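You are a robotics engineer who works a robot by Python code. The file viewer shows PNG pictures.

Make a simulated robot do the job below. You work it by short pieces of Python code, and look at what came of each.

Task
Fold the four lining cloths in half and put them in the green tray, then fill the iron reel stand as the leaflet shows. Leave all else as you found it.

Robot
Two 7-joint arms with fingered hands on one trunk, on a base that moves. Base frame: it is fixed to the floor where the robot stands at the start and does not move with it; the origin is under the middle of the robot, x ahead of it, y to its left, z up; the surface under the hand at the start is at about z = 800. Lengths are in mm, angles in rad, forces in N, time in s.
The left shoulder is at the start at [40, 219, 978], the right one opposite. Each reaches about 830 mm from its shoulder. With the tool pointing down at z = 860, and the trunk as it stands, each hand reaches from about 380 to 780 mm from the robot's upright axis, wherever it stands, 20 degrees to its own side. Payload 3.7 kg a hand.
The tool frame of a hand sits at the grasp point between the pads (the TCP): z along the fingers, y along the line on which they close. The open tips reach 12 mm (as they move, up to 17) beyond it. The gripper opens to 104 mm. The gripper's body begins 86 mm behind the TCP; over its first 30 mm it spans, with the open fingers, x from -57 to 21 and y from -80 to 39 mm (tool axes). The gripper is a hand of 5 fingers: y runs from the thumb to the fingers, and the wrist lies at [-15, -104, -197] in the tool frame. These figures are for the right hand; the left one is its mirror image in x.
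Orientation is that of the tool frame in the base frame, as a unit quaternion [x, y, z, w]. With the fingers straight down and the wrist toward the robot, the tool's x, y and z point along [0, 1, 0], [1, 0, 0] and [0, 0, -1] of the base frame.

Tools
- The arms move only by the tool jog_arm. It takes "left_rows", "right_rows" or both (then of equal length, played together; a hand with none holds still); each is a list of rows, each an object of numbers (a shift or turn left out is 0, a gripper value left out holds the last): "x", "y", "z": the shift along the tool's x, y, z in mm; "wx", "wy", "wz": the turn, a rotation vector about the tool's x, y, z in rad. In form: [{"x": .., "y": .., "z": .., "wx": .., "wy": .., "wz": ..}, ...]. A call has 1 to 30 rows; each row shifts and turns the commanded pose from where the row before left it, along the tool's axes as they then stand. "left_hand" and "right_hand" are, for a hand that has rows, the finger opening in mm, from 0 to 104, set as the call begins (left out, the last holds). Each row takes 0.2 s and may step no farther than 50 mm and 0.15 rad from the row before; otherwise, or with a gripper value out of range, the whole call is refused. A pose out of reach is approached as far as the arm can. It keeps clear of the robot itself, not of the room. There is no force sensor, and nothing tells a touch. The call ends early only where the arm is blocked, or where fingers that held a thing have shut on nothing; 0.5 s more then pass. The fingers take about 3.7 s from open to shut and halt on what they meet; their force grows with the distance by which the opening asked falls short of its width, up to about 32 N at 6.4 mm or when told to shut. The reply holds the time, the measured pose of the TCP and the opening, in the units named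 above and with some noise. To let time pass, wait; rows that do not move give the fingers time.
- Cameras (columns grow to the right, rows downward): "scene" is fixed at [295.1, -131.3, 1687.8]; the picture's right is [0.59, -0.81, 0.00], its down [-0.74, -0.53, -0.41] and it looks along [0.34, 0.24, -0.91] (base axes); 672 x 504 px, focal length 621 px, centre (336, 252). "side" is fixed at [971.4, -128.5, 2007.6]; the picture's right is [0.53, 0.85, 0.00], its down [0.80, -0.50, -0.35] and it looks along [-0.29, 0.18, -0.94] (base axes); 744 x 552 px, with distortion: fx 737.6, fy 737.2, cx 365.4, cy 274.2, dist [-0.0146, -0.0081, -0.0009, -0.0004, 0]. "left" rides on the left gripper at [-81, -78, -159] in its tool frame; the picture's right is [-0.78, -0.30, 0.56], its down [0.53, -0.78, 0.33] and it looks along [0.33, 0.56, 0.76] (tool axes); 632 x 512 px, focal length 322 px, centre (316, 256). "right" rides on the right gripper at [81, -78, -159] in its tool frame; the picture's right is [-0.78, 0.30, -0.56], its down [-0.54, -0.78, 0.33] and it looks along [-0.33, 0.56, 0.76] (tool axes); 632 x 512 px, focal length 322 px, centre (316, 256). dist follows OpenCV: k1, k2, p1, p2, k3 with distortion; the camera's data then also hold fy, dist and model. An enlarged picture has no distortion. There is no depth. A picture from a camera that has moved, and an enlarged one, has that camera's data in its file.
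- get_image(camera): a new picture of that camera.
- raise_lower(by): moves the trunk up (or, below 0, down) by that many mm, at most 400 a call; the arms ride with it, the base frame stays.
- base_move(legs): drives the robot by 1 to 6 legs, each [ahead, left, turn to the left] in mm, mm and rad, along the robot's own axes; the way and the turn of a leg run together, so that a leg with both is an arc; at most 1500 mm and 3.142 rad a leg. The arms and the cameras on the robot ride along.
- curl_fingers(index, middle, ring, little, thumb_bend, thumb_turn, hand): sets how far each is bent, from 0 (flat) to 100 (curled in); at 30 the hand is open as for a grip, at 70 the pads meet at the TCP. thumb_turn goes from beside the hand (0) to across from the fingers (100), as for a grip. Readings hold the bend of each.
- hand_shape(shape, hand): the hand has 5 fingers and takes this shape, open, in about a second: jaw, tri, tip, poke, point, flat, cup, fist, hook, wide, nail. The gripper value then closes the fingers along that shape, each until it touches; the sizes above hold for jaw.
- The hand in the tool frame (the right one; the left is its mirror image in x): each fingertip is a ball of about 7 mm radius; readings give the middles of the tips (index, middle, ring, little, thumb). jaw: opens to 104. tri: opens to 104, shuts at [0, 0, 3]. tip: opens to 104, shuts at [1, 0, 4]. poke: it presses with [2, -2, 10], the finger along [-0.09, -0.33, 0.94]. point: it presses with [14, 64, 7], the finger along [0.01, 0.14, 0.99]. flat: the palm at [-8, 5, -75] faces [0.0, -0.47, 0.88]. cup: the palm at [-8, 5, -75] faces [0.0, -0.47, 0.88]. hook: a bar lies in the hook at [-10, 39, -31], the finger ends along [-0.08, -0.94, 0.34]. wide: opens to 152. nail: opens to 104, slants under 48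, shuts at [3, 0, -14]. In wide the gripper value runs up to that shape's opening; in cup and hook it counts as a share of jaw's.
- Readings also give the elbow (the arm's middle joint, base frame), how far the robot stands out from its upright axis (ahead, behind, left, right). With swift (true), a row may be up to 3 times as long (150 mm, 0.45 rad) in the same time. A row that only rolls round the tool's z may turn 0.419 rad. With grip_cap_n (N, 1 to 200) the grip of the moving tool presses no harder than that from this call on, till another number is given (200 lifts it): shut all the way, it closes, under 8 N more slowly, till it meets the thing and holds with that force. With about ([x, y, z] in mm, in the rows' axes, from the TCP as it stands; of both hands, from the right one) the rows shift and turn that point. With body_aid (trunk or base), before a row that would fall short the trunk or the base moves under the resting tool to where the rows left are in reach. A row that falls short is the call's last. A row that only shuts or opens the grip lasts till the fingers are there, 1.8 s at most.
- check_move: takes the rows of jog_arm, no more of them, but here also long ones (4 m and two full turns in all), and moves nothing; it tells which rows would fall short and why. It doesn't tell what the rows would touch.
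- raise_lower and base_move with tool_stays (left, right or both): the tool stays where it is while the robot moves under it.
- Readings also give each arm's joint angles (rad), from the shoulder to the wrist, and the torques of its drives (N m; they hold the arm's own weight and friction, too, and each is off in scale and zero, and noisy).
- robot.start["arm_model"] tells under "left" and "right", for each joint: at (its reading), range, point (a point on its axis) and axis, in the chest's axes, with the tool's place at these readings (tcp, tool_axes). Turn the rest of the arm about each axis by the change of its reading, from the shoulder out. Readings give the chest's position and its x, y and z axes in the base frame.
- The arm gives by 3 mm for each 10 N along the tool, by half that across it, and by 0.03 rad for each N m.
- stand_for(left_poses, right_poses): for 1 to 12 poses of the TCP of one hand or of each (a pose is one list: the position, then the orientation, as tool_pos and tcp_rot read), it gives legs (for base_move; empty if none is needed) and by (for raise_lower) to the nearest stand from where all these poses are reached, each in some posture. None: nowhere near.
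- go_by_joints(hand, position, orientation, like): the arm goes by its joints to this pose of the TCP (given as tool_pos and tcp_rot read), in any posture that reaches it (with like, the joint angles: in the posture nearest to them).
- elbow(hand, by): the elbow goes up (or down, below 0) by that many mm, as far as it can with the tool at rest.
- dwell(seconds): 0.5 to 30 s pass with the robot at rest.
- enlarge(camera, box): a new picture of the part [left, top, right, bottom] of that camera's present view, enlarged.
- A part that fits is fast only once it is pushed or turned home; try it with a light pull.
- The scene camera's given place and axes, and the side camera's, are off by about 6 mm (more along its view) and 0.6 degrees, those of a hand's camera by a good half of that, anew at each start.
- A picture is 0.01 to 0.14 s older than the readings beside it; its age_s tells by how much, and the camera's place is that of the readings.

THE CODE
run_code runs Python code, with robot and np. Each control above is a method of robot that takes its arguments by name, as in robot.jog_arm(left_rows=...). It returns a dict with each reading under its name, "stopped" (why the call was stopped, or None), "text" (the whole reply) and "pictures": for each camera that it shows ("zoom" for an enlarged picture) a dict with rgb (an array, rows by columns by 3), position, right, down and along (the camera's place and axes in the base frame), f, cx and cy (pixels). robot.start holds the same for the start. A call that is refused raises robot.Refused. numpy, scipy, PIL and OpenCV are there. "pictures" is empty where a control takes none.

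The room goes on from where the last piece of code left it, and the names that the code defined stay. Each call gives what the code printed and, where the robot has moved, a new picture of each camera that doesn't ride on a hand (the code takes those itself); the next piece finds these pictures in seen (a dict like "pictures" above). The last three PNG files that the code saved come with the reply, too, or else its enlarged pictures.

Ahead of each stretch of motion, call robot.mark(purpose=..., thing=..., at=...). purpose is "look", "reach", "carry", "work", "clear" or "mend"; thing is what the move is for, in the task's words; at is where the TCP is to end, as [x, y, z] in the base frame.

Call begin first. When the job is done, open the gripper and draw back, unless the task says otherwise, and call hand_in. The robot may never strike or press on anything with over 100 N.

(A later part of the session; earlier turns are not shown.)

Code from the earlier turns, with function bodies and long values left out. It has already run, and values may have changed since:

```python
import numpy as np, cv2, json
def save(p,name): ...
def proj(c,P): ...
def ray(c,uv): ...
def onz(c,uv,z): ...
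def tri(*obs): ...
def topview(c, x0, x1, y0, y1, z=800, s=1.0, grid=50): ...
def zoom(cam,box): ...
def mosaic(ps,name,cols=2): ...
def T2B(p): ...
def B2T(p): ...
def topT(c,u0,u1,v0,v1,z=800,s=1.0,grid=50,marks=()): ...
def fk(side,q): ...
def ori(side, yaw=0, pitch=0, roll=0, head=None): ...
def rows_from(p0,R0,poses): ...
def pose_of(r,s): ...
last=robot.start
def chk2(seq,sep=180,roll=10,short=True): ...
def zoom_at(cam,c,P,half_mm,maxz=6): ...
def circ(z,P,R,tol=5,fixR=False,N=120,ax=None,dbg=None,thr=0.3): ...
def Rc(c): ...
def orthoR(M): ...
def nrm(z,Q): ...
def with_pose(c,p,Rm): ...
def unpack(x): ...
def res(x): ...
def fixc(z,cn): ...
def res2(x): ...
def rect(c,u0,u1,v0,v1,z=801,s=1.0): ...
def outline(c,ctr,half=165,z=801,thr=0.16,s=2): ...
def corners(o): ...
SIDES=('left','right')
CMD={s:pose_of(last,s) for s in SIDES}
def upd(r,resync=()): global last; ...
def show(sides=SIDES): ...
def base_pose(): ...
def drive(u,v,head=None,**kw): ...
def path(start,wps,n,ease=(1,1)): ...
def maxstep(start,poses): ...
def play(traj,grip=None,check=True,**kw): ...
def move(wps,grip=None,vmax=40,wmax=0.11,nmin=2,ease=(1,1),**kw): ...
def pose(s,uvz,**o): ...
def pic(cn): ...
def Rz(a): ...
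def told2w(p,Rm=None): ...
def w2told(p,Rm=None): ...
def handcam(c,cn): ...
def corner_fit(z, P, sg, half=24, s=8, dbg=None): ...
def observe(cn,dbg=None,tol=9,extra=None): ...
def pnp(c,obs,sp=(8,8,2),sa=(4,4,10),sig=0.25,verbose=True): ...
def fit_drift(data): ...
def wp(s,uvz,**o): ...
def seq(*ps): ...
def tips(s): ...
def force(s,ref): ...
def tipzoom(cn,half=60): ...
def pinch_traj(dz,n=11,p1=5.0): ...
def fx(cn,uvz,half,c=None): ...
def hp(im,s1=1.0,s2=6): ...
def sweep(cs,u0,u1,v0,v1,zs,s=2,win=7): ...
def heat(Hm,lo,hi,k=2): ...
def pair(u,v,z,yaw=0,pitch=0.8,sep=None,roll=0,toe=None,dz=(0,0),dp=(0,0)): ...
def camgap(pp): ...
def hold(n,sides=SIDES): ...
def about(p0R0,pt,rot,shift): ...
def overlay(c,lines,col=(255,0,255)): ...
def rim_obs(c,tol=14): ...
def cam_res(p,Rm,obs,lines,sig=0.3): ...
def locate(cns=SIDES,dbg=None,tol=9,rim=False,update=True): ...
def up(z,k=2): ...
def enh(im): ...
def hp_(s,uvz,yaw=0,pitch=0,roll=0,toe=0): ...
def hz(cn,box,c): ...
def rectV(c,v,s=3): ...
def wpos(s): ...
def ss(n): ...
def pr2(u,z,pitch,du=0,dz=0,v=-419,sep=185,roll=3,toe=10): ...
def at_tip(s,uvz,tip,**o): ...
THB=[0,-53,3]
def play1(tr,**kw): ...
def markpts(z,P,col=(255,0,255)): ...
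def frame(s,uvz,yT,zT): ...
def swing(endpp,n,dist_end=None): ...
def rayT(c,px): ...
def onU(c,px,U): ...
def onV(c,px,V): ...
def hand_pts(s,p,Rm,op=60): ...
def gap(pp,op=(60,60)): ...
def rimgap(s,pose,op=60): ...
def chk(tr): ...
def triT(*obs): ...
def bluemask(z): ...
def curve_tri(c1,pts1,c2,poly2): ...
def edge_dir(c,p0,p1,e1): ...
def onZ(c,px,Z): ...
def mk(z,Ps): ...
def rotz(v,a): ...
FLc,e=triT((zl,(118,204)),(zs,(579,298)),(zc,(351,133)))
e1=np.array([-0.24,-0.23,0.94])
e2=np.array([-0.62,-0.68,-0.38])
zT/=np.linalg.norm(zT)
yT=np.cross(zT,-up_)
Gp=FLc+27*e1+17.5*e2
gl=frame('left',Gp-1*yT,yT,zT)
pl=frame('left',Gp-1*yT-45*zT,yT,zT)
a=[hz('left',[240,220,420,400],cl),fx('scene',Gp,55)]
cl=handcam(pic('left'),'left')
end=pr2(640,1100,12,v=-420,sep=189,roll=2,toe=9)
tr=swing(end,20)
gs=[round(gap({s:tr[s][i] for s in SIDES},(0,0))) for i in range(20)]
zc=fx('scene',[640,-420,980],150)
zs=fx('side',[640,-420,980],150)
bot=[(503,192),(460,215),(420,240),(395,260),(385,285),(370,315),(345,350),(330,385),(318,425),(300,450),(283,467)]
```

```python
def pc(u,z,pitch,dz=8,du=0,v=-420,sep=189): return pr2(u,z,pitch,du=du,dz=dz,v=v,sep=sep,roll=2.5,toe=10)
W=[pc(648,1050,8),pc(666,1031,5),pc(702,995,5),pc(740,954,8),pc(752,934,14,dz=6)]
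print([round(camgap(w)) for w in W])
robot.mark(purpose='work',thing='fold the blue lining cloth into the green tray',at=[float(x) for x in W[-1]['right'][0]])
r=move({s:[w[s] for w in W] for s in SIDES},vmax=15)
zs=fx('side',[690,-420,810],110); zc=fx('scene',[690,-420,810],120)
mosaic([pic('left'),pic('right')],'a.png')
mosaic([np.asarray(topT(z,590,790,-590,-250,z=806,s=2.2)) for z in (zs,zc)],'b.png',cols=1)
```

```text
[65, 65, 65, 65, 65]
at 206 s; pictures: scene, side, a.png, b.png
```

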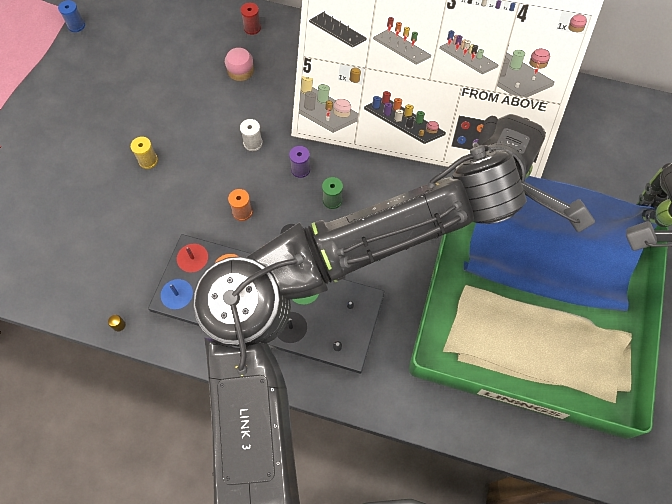

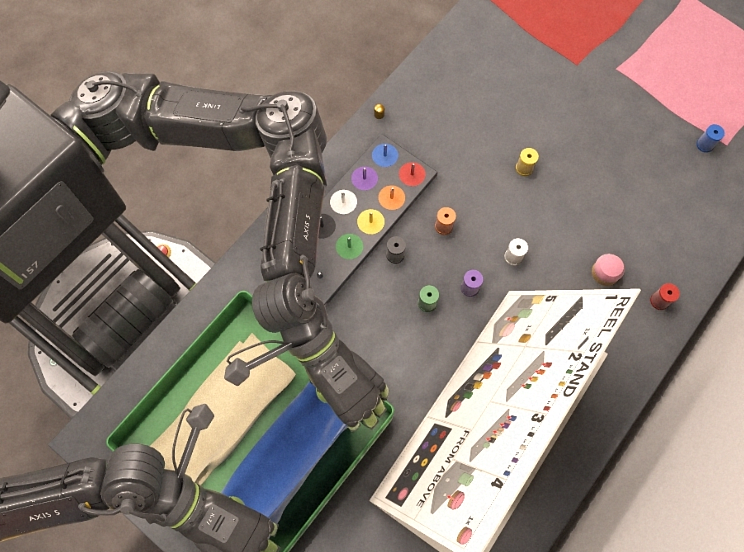

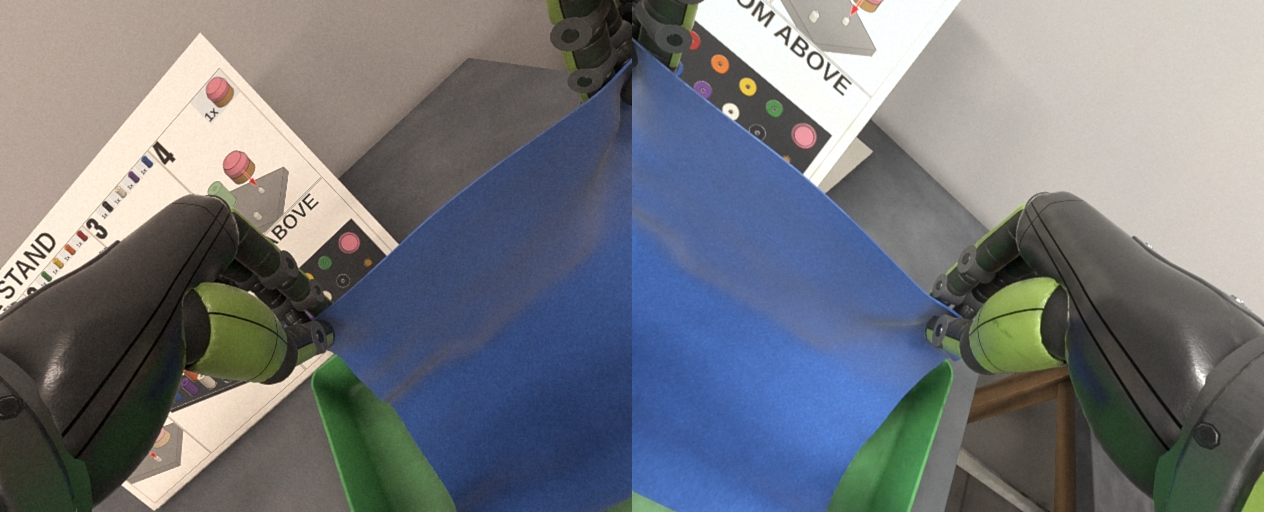

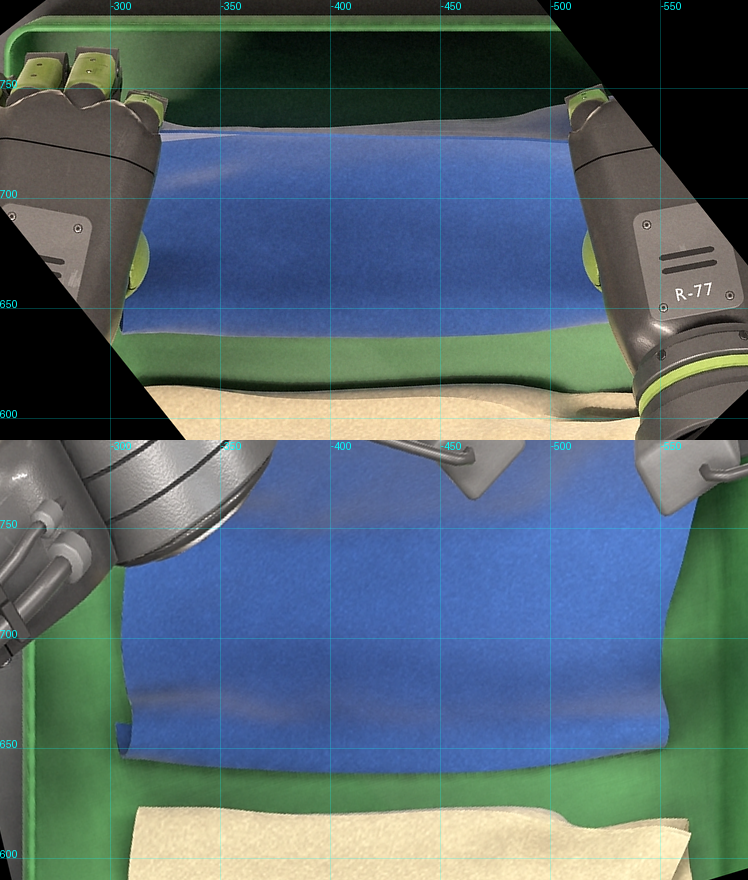

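```python
W=[pc(735,985,10),pc(685,1040,8),pc(635,1064,6),pc(612,1056,4)]
robot.mark(purpose='mend',thing='free the rolled-under edge of the blue lining cloth',at=[float(x) for x in W[-1]['right'][0]])
r=move({s:[w[s] for w in W] for s in SIDES},vmax=20)
zc=fx('scene',[620,-420,860],120); zs=fx('side',[620,-420,860],120)
mosaic([pic('left'),pic('right'),zc,zs],'a.png')
```

```text
at 210 s; pictures: scene, side, a.png
```

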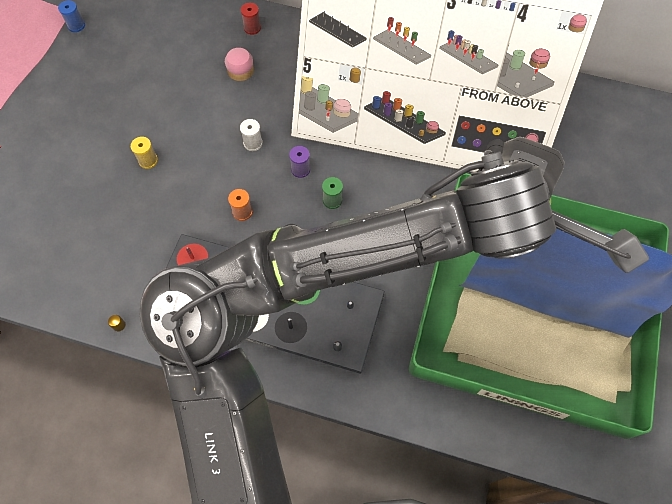

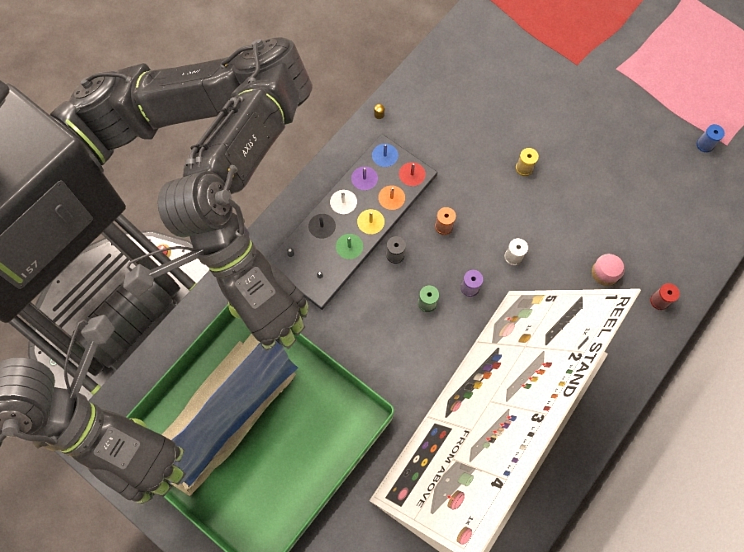

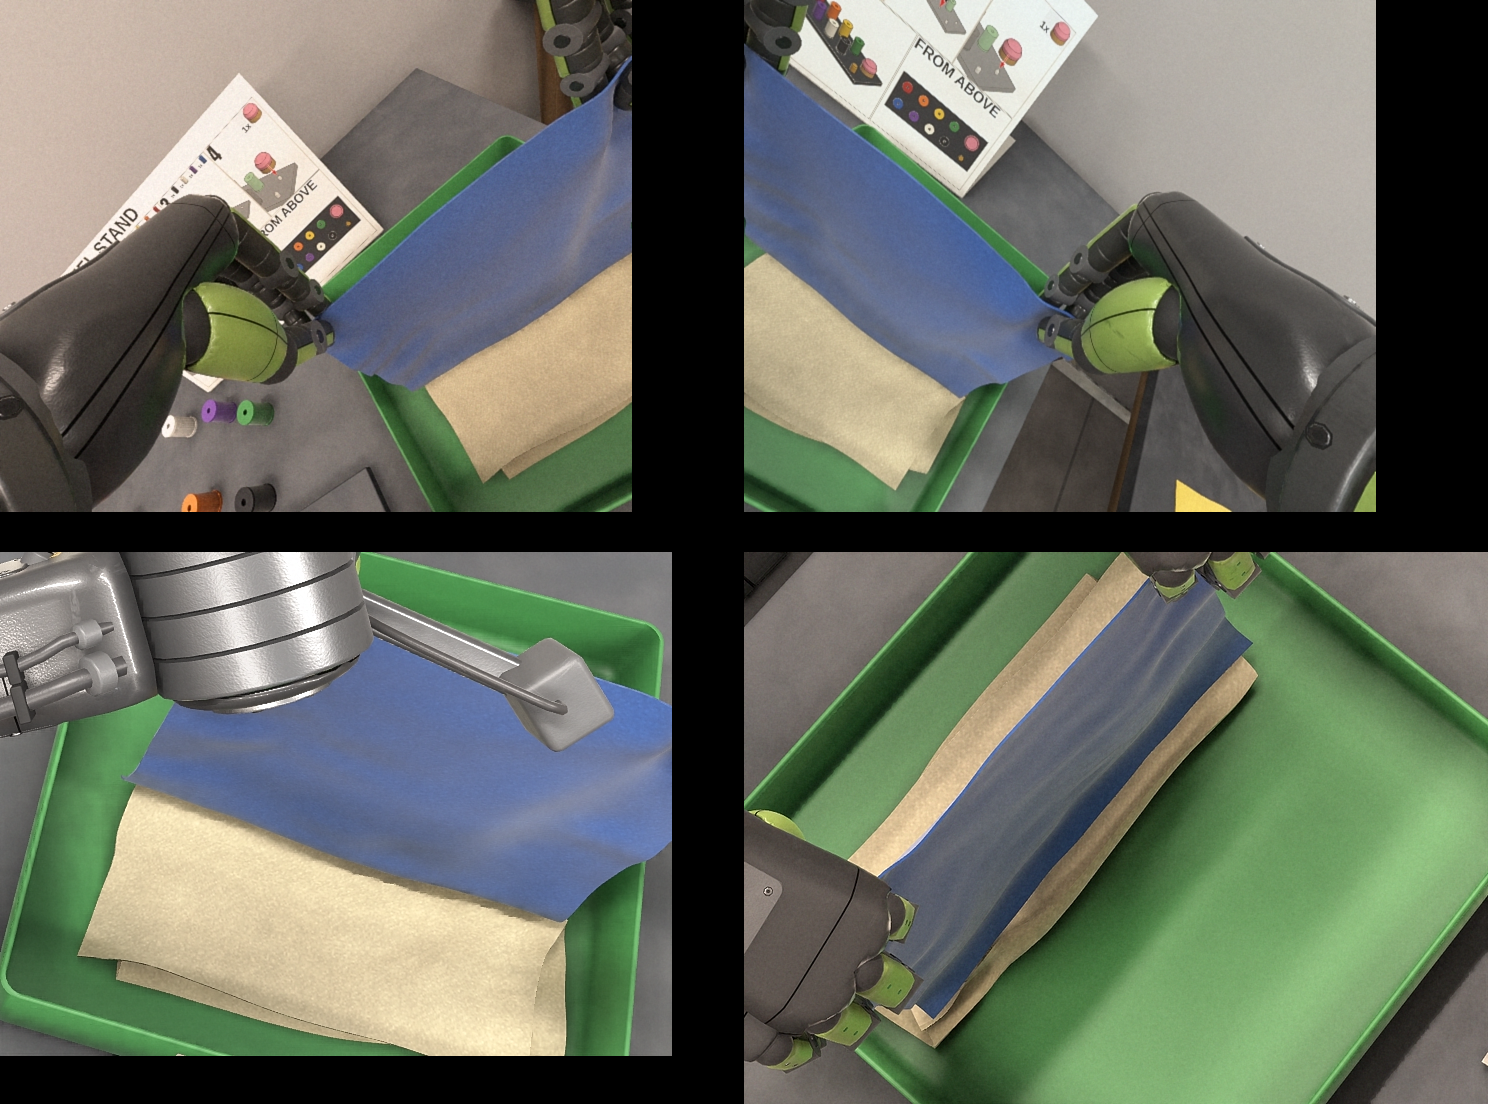

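```python
print(triT((zc,(122,226)),(zs,(510,93))),triT((zc,(565,370)),(zs,(187,468))))
bot=[(510,93),(470,128),(420,185),(370,248),(320,305),(270,365),(230,410),(187,468)]
Bt=curve_tri(zc,[(200,252),(280,283),(360,312),(440,337),(510,357)],zs,bot)
```

```text
(array([ 609.1, -301.8,  838.3]), [1.0, 1.0]) (array([ 602.3, -551.9,  826.2]), [2.8, 2.8])
(200, 252) [450. 150.] [ 605.  -345.7  841.8] [0.1, 0.1]
(280, 283) [390. 223.] [ 603.4 -393.4  833.3] [0.0, 0.0]
(360, 312) [329. 295.] [ 602.  -440.7  827.1] [0.1, 0.1]
(440, 337) [269. 366.] [ 601.5 -486.5  824.1] [0.1, 0.1]
(510, 357) [218. 427.] [ 601.2 -525.3  823.8] [0.1, 0.1]
at 210 s; pictures: none, as the robot has not moved
```

```python
W=[pc(630,1048,3,dz=5),pc(650,1036,3,dz=3),pc(671,1022,3,dz=2),pc(701,997,4,dz=2),pc(735,962,8,dz=2),pc(751,936,12,dz=2)]
robot.mark(purpose='work',thing='fold the blue lining cloth into the green tray',at=[float(x) for x in W[-1]['right'][0]])
r=move({s:[w[s] for w in W] for s in SIDES},vmax=15)
zs=fx('side',[690,-420,810],110); zc=fx('scene',[690,-420,810],120)
mosaic([pic('left'),pic('right')],'a.png')
mosaic([np.asarray(topT(z,590,790,-590,-250,z=806,s=2.2)) for z in (zs,zc)],'b.png',cols=1)
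```

```text
at 214 s; pictures: scene, side, a.png, b.png
```

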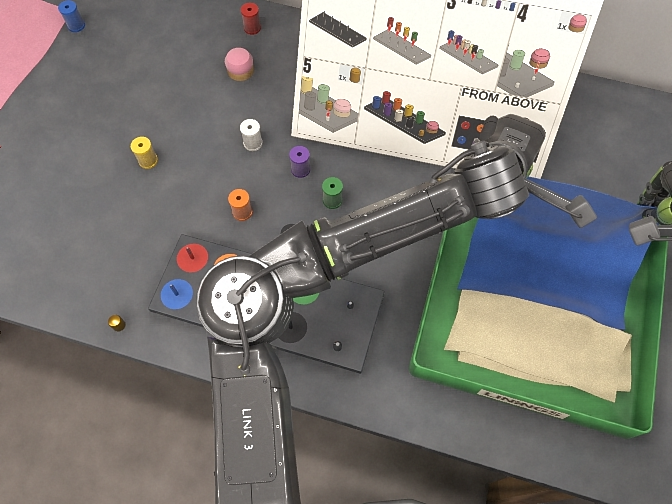

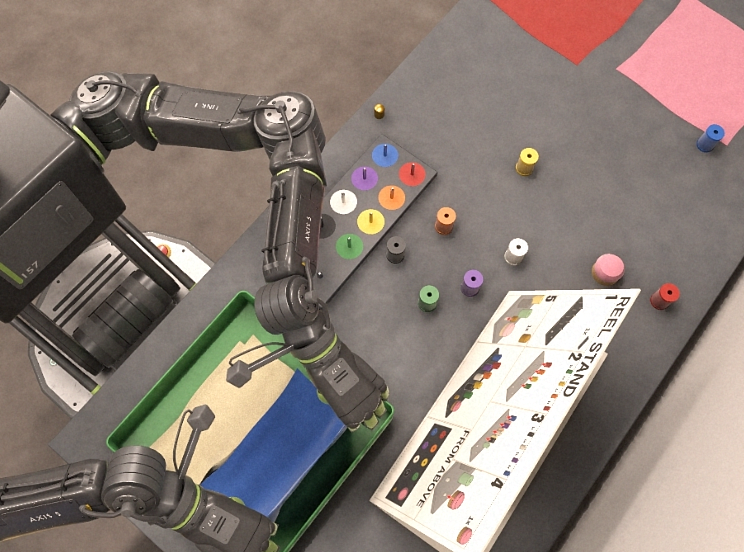

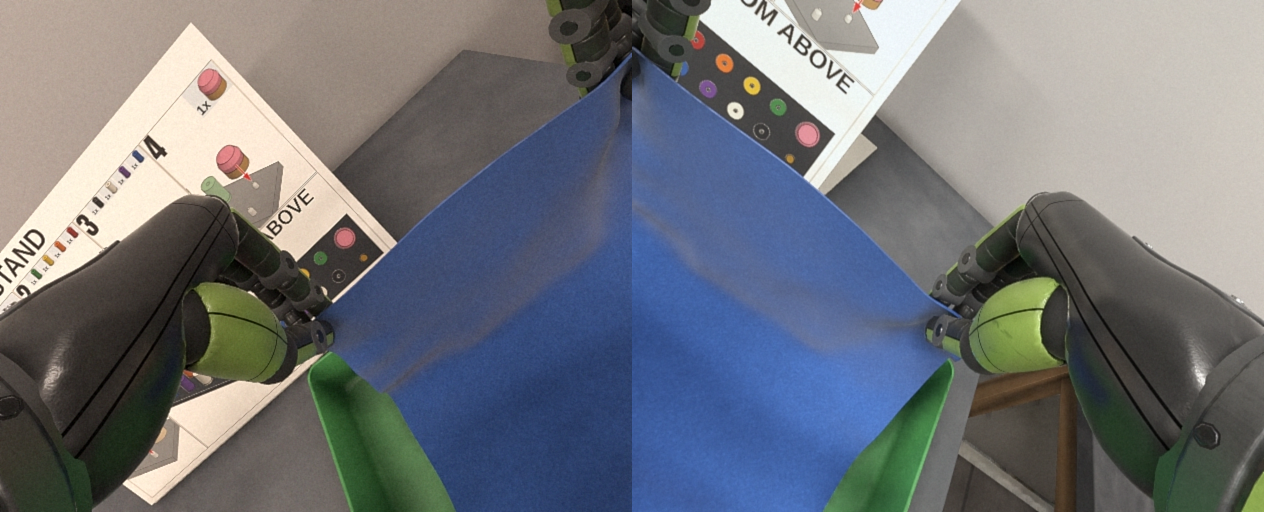

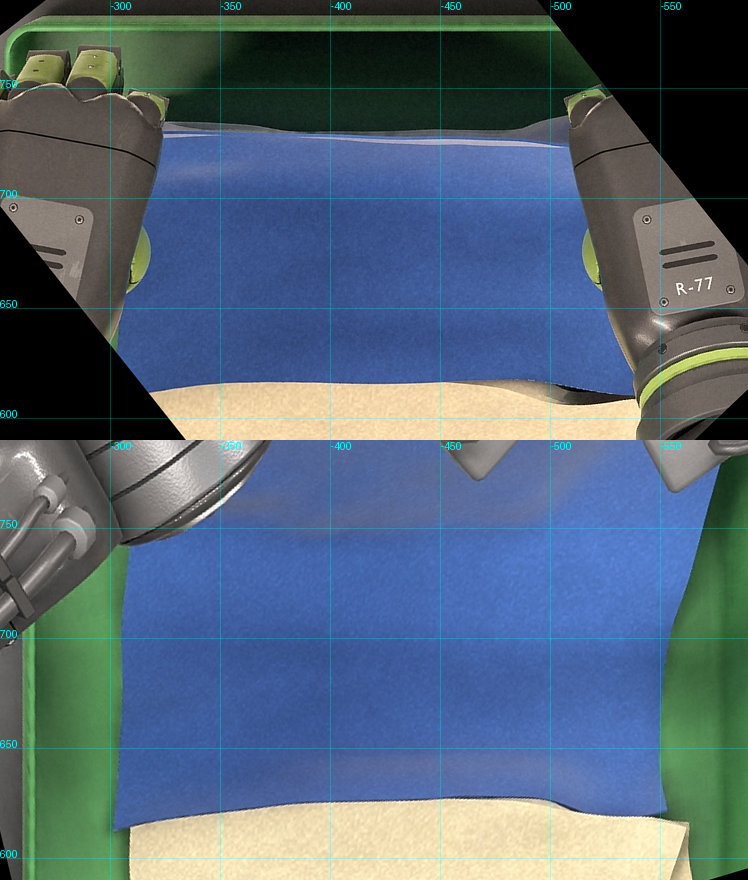

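```python
W=[pc(730,925,17,dz=0,v=-422),pc(700,899,23,dz=0,v=-424),pc(666,864,28,dz=0,v=-425,sep=190),pc(642,842,30,dz=0,v=-425,sep=190),pc(633,836,30,dz=0,v=-425,du=-4,sep=190)]
print([[round(rimgap(s,w[s],20)) for s in SIDES] for w in W],camgap(W[-1]))
robot.mark(purpose='work',thing='fold the blue lining cloth into the green tray',at=[float(x) for x in W[-1]['right'][0]])
r=move({s:[w[s] for w in W] for s in SIDES},vmax=15)
show()
zs=fx('side',[690,-420,810],110); zc=fx('scene',[690,-420,810],120)
mosaic([pic('left'),pic('right')],'a.png')
mosaic([np.asarray(topT(z,590,790,-590,-250,z=810,s=2.2)) for z in (zs,zc)],'b.png',cols=1)
```

```text
[[64, 64], [53, 48], [29, 23], [17, 8], [16, 6]] 66.54524106557245
left T [ 626.7 -322.6  834.2] err [-0.7 -1.4 -0.3] rot mrad [ 7.2  3.8 -0.8] grip 0.0 elbowT [395.4   9.  984. ]
   q [1.581, 0.719, -1.688, 2.169, 0.337, -1.302, 1.501] tq [14.23, 0.38, 7.52, -0.45, -0.99, -0.09, 0.13]
right T [ 628.9 -511.   838.7] err [-0.3  0.3  0.7] rot mrad [7.4 1.6 1.6] grip 0.0 elbowT [ 358.9 -832.   984.8]
   q [1.585, 0.78, -1.679, 2.157, 0.349, -1.201, 1.463] tq [13.81, -1.44, 6.34, 0.78, -0.87, -0.01, 0.06]
t 217.2 base T [  91.4 -393.6    0. ] 0.306 chest [  93.5 -395.5  983.7]
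at 217 s; pictures: scene, side, a.png, b.png
```

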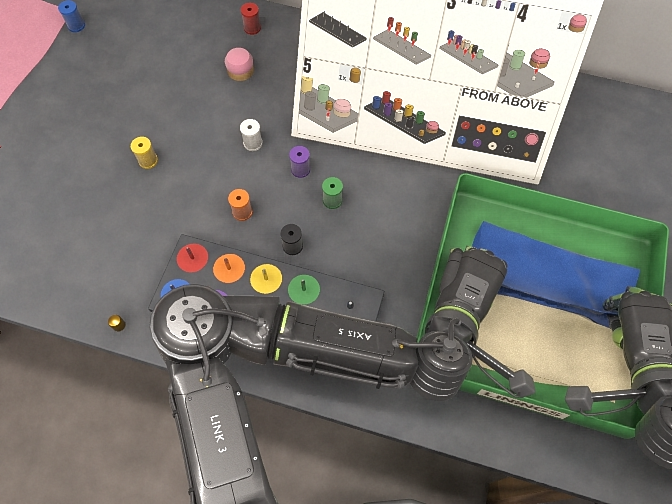

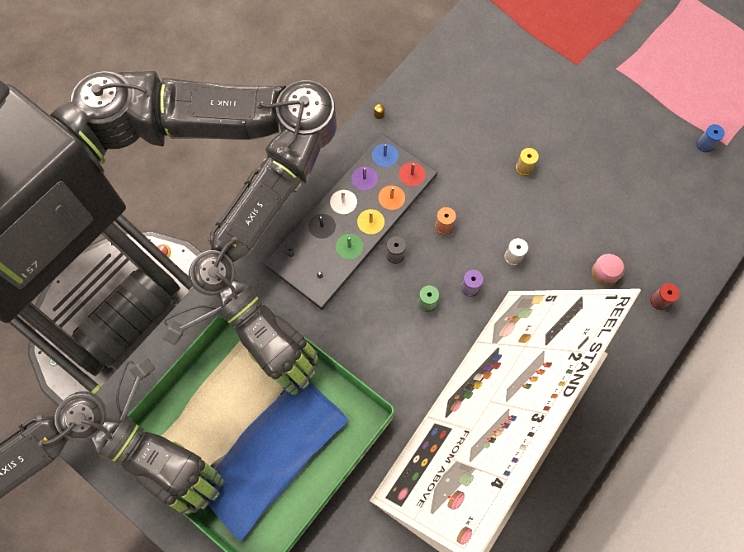

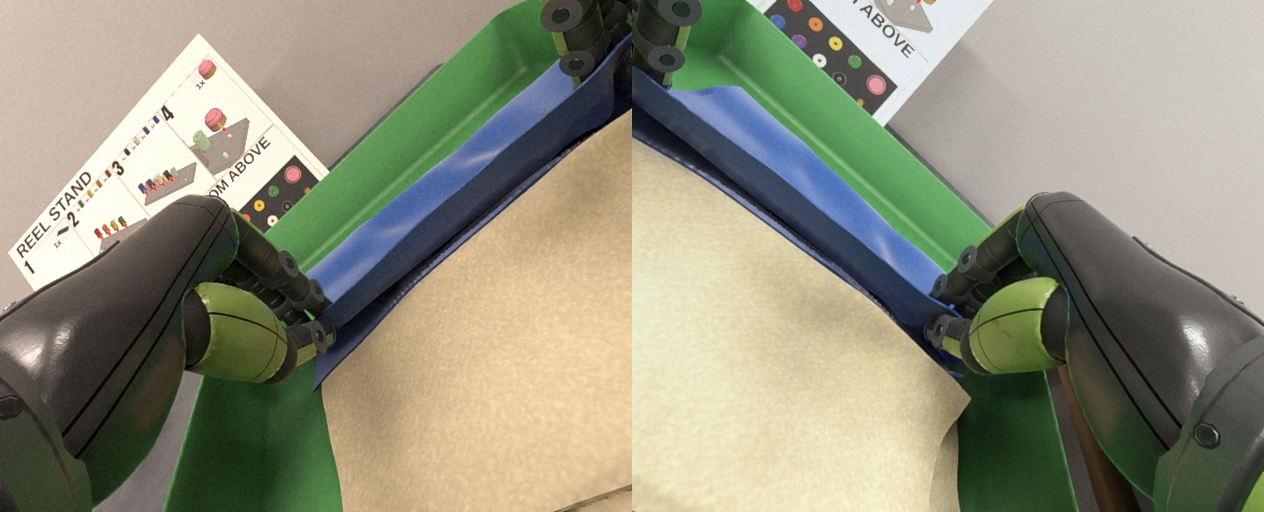

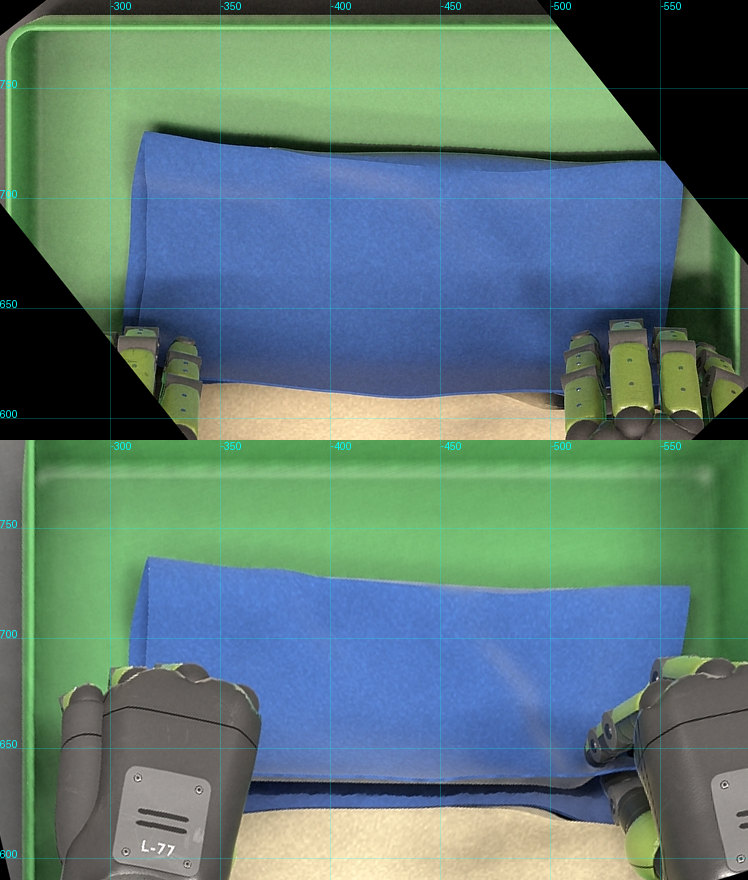

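```python
W=[pc(618,846,28,dz=0,v=-424,du=-4,sep=190),pc(590,885,22,dz=0,v=-422,du=-2,sep=192),pr2(540,960,10,v=-420,sep=200,roll=3,toe=12)]
tr={s:[CMD[s]]*3+path(CMD[s],[w[s] for w in W],12,ease=(1.5,1)) for s in SIDES}
robot.mark(purpose='clear',thing='blue lining cloth',at=[float(x) for x in W[-1]['right'][0]])
r=play(tr,grip=30)
show()
zs=fx('side',[620,-420,810],130); zc=fx('scene',[620,-420,810],140)
mosaic([pic('left'),pic('right')],'a.png')
mosaic([np.asarray(topT(z,460,790,-590,-250,z=810,s=2.2)) for z in (zs,zc)],'b.png',cols=2)
```

```text
left T [ 538.2 -311.5  958. ] err [-0.2 -1.2 -0.5] rot mrad [ 3.6 -3.1 -2.7] grip 28.5 elbowT [ 370.2   21.  1072.9]
   q [1.932, 0.764, -1.407, 2.18, 1.243, -1.475, 1.248] tq [12.81, -1.62, 6.98, -2.58, -0.93, 0.39, 0.12]
right T [ 536.2 -510.4  961.7] err [ 0.  -0.2 -0.3] rot mrad [ 1.1 -0.5  1.8] grip 32.9 elbowT [ 336.2 -835.4 1076.9]
   q [1.963, 0.798, -1.438, 2.164, 1.274, -1.414, 1.19] tq [12.4, -2.46, 5.57, -1.18, -0.69, 0.31, 0.03]
t 221.7 base T [  91.4 -393.6    0. ] 0.306 chest [  93.1 -395.4  983.8]
at 222 s; pictures: scene, side, a.png, b.png
```

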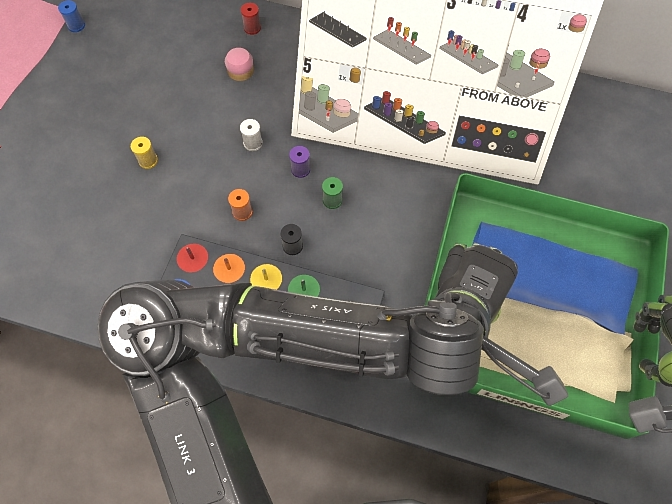

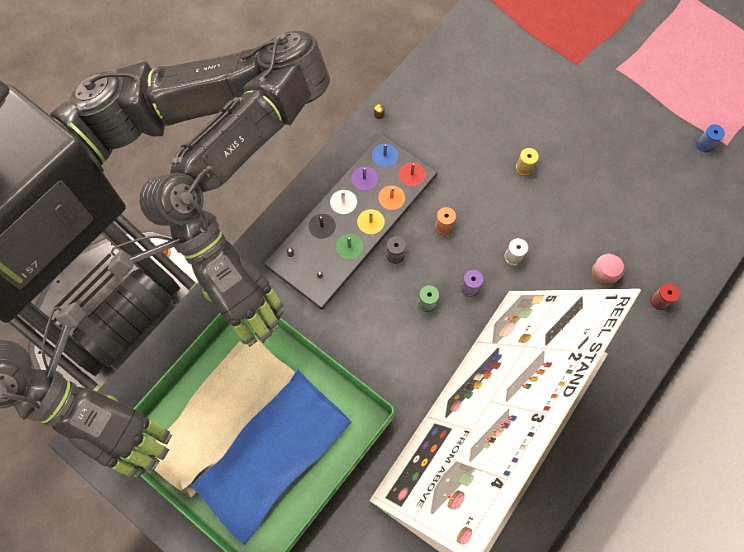

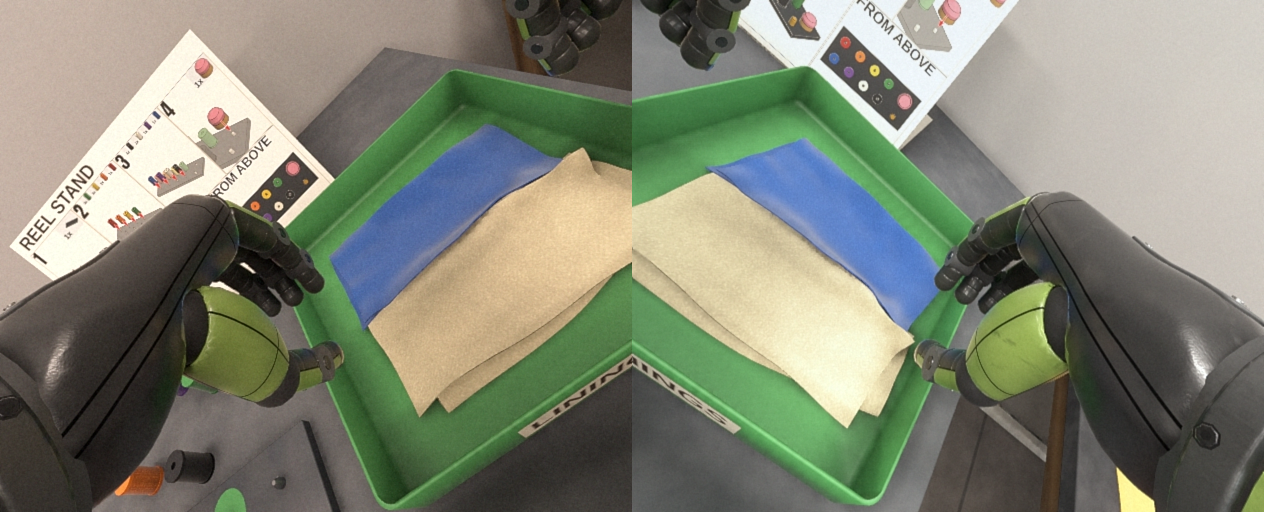

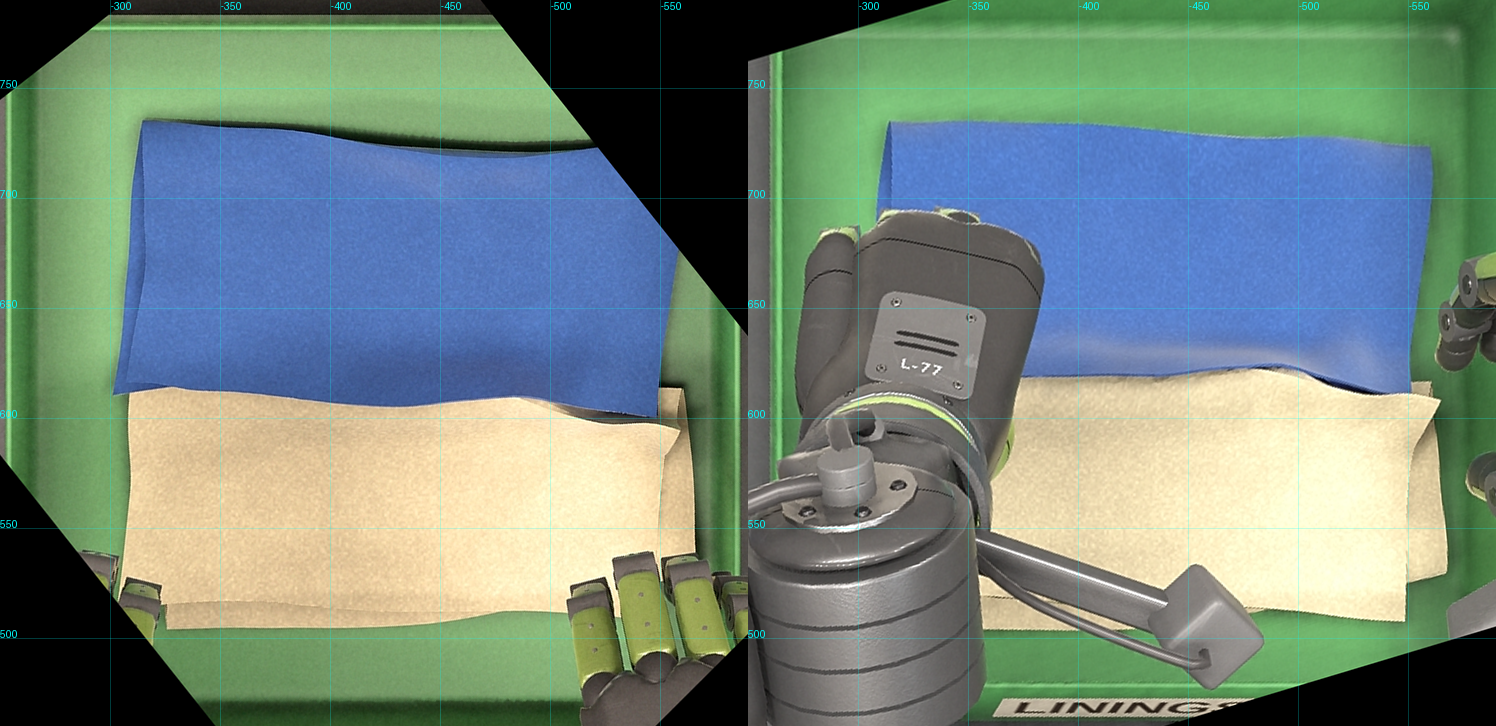

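```python
import linecache,re
show()
keys=sorted([k for k in linecache.cache if re.fullmatch(r'code\d+',k)],key=lambda k:int(k[4:]))
print(keys[0],keys[-1])
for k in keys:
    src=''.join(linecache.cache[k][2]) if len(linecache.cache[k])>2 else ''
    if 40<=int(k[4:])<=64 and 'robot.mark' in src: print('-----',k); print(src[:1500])
```

```text
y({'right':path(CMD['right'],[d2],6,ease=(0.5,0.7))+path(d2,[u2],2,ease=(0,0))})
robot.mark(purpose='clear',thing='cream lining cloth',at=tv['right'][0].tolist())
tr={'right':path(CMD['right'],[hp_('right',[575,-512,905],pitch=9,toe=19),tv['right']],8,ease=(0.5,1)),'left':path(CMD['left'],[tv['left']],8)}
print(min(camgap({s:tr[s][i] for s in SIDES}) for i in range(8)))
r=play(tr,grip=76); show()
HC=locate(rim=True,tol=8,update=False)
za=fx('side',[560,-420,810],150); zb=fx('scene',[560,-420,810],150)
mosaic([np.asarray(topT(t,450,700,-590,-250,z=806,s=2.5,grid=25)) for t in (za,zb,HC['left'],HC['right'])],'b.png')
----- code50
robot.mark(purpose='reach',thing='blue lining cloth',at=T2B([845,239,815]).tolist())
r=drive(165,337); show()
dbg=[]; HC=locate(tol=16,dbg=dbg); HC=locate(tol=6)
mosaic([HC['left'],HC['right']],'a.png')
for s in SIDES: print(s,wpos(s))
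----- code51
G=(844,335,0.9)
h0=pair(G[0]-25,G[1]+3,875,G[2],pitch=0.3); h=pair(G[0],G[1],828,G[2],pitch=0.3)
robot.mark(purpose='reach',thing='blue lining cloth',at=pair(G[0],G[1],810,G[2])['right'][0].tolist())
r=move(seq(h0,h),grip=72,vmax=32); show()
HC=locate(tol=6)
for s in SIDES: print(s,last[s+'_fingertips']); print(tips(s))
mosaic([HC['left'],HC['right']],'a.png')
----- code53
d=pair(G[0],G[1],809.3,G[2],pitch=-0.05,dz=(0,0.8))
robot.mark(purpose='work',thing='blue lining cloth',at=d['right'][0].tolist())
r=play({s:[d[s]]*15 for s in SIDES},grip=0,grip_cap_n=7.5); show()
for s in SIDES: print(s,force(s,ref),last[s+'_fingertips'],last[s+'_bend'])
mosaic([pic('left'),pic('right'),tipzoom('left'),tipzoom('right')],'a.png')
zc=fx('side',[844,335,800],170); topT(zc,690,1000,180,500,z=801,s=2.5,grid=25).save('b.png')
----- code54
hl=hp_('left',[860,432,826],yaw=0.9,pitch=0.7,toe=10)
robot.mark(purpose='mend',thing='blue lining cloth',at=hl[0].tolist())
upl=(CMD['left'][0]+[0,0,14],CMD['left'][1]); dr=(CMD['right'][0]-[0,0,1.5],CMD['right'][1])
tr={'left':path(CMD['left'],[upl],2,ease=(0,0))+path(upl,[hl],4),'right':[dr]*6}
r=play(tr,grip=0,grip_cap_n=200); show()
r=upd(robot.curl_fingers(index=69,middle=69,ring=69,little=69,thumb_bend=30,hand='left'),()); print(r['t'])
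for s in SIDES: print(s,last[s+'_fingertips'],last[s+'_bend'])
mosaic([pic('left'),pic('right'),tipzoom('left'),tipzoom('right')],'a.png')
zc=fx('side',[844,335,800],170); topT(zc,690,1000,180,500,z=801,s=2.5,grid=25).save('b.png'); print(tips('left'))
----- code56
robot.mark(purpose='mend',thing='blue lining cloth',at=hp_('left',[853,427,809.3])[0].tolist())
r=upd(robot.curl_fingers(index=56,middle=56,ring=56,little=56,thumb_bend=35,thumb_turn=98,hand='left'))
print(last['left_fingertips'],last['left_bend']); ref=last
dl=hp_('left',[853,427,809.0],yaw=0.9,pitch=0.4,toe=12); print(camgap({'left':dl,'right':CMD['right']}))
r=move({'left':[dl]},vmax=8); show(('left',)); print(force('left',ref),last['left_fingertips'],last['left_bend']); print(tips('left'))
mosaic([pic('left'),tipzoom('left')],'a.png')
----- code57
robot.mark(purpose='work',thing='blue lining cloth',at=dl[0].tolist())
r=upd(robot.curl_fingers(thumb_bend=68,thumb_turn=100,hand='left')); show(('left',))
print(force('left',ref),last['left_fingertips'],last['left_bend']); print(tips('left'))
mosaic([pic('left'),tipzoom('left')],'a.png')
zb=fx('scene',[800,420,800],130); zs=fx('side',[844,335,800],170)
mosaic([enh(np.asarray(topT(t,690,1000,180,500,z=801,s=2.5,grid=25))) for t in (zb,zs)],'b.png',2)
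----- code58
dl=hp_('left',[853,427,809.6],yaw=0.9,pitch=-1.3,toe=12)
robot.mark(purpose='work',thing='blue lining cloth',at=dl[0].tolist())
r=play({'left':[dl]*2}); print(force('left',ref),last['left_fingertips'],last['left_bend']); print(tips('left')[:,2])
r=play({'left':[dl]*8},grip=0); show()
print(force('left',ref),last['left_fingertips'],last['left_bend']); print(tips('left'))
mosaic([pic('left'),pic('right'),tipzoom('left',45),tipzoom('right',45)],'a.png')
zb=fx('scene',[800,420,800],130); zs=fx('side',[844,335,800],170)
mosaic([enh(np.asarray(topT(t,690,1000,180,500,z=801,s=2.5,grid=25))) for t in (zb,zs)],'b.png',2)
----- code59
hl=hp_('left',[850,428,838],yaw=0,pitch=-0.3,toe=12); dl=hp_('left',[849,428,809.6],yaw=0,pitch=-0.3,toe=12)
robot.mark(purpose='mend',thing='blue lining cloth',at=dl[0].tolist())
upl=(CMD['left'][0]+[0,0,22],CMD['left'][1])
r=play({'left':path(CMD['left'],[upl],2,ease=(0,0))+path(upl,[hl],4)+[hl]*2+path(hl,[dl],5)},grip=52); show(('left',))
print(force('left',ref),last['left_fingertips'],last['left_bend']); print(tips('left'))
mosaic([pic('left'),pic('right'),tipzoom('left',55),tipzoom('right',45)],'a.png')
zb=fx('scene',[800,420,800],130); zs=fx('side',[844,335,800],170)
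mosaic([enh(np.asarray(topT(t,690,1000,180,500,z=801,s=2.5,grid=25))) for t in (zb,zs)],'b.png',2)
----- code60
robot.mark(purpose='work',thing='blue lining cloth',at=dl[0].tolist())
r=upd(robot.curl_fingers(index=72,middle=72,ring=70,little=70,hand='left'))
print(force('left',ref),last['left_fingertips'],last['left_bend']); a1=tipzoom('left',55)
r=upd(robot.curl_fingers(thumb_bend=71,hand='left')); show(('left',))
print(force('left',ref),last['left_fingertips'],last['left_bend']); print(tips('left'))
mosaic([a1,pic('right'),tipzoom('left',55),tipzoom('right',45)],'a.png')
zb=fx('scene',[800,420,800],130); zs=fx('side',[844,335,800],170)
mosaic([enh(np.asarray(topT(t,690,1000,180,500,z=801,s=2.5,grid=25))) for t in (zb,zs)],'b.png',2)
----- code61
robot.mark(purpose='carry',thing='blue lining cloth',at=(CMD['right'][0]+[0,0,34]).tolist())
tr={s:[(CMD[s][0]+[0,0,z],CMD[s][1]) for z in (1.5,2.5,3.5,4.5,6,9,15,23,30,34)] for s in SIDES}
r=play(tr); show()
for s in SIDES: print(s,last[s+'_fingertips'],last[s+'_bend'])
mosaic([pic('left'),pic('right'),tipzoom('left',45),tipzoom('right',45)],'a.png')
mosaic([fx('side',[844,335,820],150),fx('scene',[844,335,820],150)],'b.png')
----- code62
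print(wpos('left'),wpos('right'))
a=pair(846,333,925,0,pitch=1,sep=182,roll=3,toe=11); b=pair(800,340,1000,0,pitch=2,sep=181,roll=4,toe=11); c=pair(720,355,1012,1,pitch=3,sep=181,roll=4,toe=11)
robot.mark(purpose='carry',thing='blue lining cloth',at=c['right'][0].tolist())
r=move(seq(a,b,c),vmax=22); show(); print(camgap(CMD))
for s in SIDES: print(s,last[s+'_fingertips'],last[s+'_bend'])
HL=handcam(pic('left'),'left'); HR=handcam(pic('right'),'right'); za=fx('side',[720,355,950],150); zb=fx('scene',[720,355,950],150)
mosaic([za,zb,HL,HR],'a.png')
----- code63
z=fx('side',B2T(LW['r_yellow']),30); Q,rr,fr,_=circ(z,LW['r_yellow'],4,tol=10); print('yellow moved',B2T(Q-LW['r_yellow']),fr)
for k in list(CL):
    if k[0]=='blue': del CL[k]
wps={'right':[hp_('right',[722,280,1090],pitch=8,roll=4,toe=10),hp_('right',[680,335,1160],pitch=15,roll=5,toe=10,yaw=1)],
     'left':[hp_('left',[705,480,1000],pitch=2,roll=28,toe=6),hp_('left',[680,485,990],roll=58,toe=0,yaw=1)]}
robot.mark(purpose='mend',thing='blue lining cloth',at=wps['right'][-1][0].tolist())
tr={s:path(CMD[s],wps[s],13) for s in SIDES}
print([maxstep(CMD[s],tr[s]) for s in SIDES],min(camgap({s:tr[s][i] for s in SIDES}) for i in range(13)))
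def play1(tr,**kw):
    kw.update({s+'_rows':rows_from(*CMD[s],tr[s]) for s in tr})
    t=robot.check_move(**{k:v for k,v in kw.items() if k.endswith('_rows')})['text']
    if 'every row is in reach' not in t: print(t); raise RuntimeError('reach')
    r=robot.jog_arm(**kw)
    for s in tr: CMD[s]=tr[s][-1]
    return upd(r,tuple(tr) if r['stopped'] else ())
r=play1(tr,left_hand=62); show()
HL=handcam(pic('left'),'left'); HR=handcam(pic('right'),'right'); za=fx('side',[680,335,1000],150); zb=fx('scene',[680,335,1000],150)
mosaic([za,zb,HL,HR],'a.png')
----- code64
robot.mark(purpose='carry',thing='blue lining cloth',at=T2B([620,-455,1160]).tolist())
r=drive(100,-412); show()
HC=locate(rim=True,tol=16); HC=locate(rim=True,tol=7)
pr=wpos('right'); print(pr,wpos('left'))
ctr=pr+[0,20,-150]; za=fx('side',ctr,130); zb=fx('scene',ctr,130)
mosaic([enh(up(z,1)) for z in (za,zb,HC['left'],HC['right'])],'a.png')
at 222 s; pictures: none, as the robot has not moved
```

```python
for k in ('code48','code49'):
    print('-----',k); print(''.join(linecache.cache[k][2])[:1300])
cl=handcam(pic('left'),'left'); cr=handcam(pic('right'),'right')
za=hz('left',[340,300,520,450],cl); zb=hz('right',[130,270,330,440],cr)
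mosaic([enh(np.asarray(za['rgb'])),enh(np.asarray(zb['rgb']))],'a.png')
mosaic([np.asarray(topT(cl,465,640,-430,-255,z=806,s=3.5,grid=25)),np.asarray(topT(cr,465,640,-590,-415,z=806,s=3.5,grid=25))],'b.png')
```

```text
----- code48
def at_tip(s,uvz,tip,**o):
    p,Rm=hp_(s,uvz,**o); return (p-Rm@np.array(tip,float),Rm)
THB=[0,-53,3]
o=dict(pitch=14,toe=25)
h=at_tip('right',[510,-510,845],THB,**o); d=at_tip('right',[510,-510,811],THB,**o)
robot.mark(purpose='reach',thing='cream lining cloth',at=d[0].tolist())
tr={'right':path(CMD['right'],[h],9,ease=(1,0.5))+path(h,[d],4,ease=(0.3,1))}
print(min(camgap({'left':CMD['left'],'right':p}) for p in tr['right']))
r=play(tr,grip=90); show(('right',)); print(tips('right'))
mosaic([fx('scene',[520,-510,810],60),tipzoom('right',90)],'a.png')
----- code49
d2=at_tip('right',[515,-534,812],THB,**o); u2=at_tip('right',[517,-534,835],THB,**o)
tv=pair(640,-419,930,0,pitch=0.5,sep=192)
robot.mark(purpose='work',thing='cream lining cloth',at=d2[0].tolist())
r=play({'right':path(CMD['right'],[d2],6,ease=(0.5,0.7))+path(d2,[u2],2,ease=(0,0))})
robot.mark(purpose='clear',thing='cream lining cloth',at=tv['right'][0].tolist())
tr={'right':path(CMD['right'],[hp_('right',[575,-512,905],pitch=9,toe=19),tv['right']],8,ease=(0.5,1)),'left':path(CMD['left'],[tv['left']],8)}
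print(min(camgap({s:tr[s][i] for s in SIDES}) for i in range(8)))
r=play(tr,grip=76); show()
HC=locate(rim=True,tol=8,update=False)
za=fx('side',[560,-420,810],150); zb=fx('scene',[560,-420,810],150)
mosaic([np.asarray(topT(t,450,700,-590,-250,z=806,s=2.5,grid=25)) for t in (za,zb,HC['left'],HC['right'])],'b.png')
at 222 s; pictures: a.png, b.png
```

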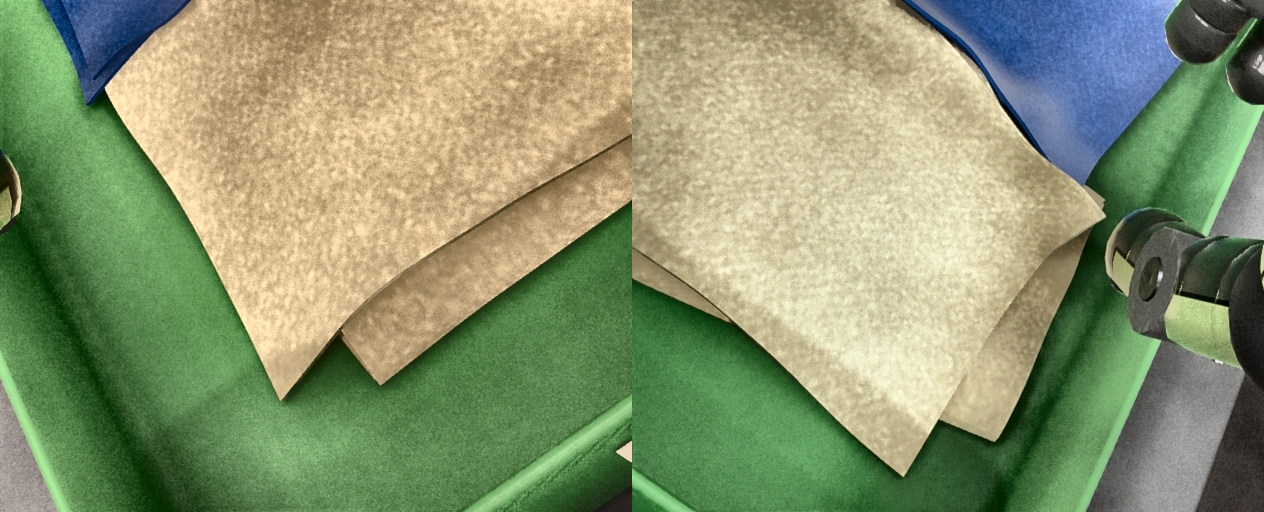

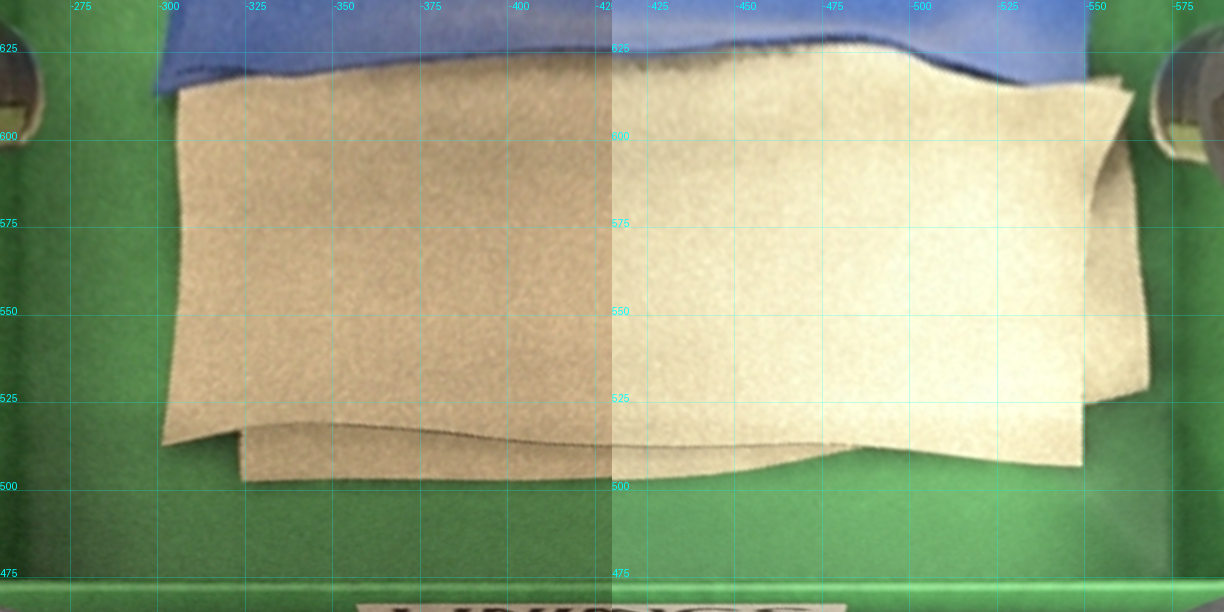

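```python
o=dict(pitch=14,toe=22)
hL=at_tip('left',[508.5,-341,822],THB,**o); hR=at_tip('right',[513.5,-535,822],THB,**o)
aL=at_tip('left',[508.5,-338,875],THB,**o); aR=at_tip('right',[513.5,-531,875],THB,**o)
tr={'left':path(CMD['left'],[aL,hL],12),'right':path(CMD['right'],[aR,hR],12)}
print([round(gap({s:tr[s][i] for s in SIDES},(90,90))) for i in range(12)],[[round(rimgap(s,p,90)) for p in tr[s][5:]] for s in SIDES])
robot.mark(purpose='mend',thing='even the corners of the cream lining cloth',at=[float(x) for x in hL[0]])
r=play(tr,grip=90); ref=last
for s in SIDES: print(s,tips(s),last[s+'_fingertips'][4])
mosaic([fx('scene',[510,-340,812],45),fx('scene',[515,-535,812],45),tipzoom('left',90),tipzoom('right',90)],'a.png')
```

```text
[40, 35, 29, 24, 20, 17, 15, 14, 14, 15, 16, 16] [[42, 36, 32, 32, 32, 30, 29], [43, 38, 35, 34, 33, 32, 31]]
left [[ 600.3 -387.4  843.1]
 [ 605.9 -371.7  845.3]
 [ 611.6 -357.6  850.7]
 [ 611.  -341.1  866.4]
 [ 507.3 -342.9  821.6]] [-0.2, -53.0, 2.9]
right [[ 605.6 -489.   844.7]
 [ 611.6 -504.9  845.5]
 [ 618.4 -520.1  850.8]
 [ 615.6 -534.5  865.8]
 [ 513.2 -534.6  821.7]] [-0.1, -53.0, 3.1]
at 225 s; pictures: scene, side, a.png
```

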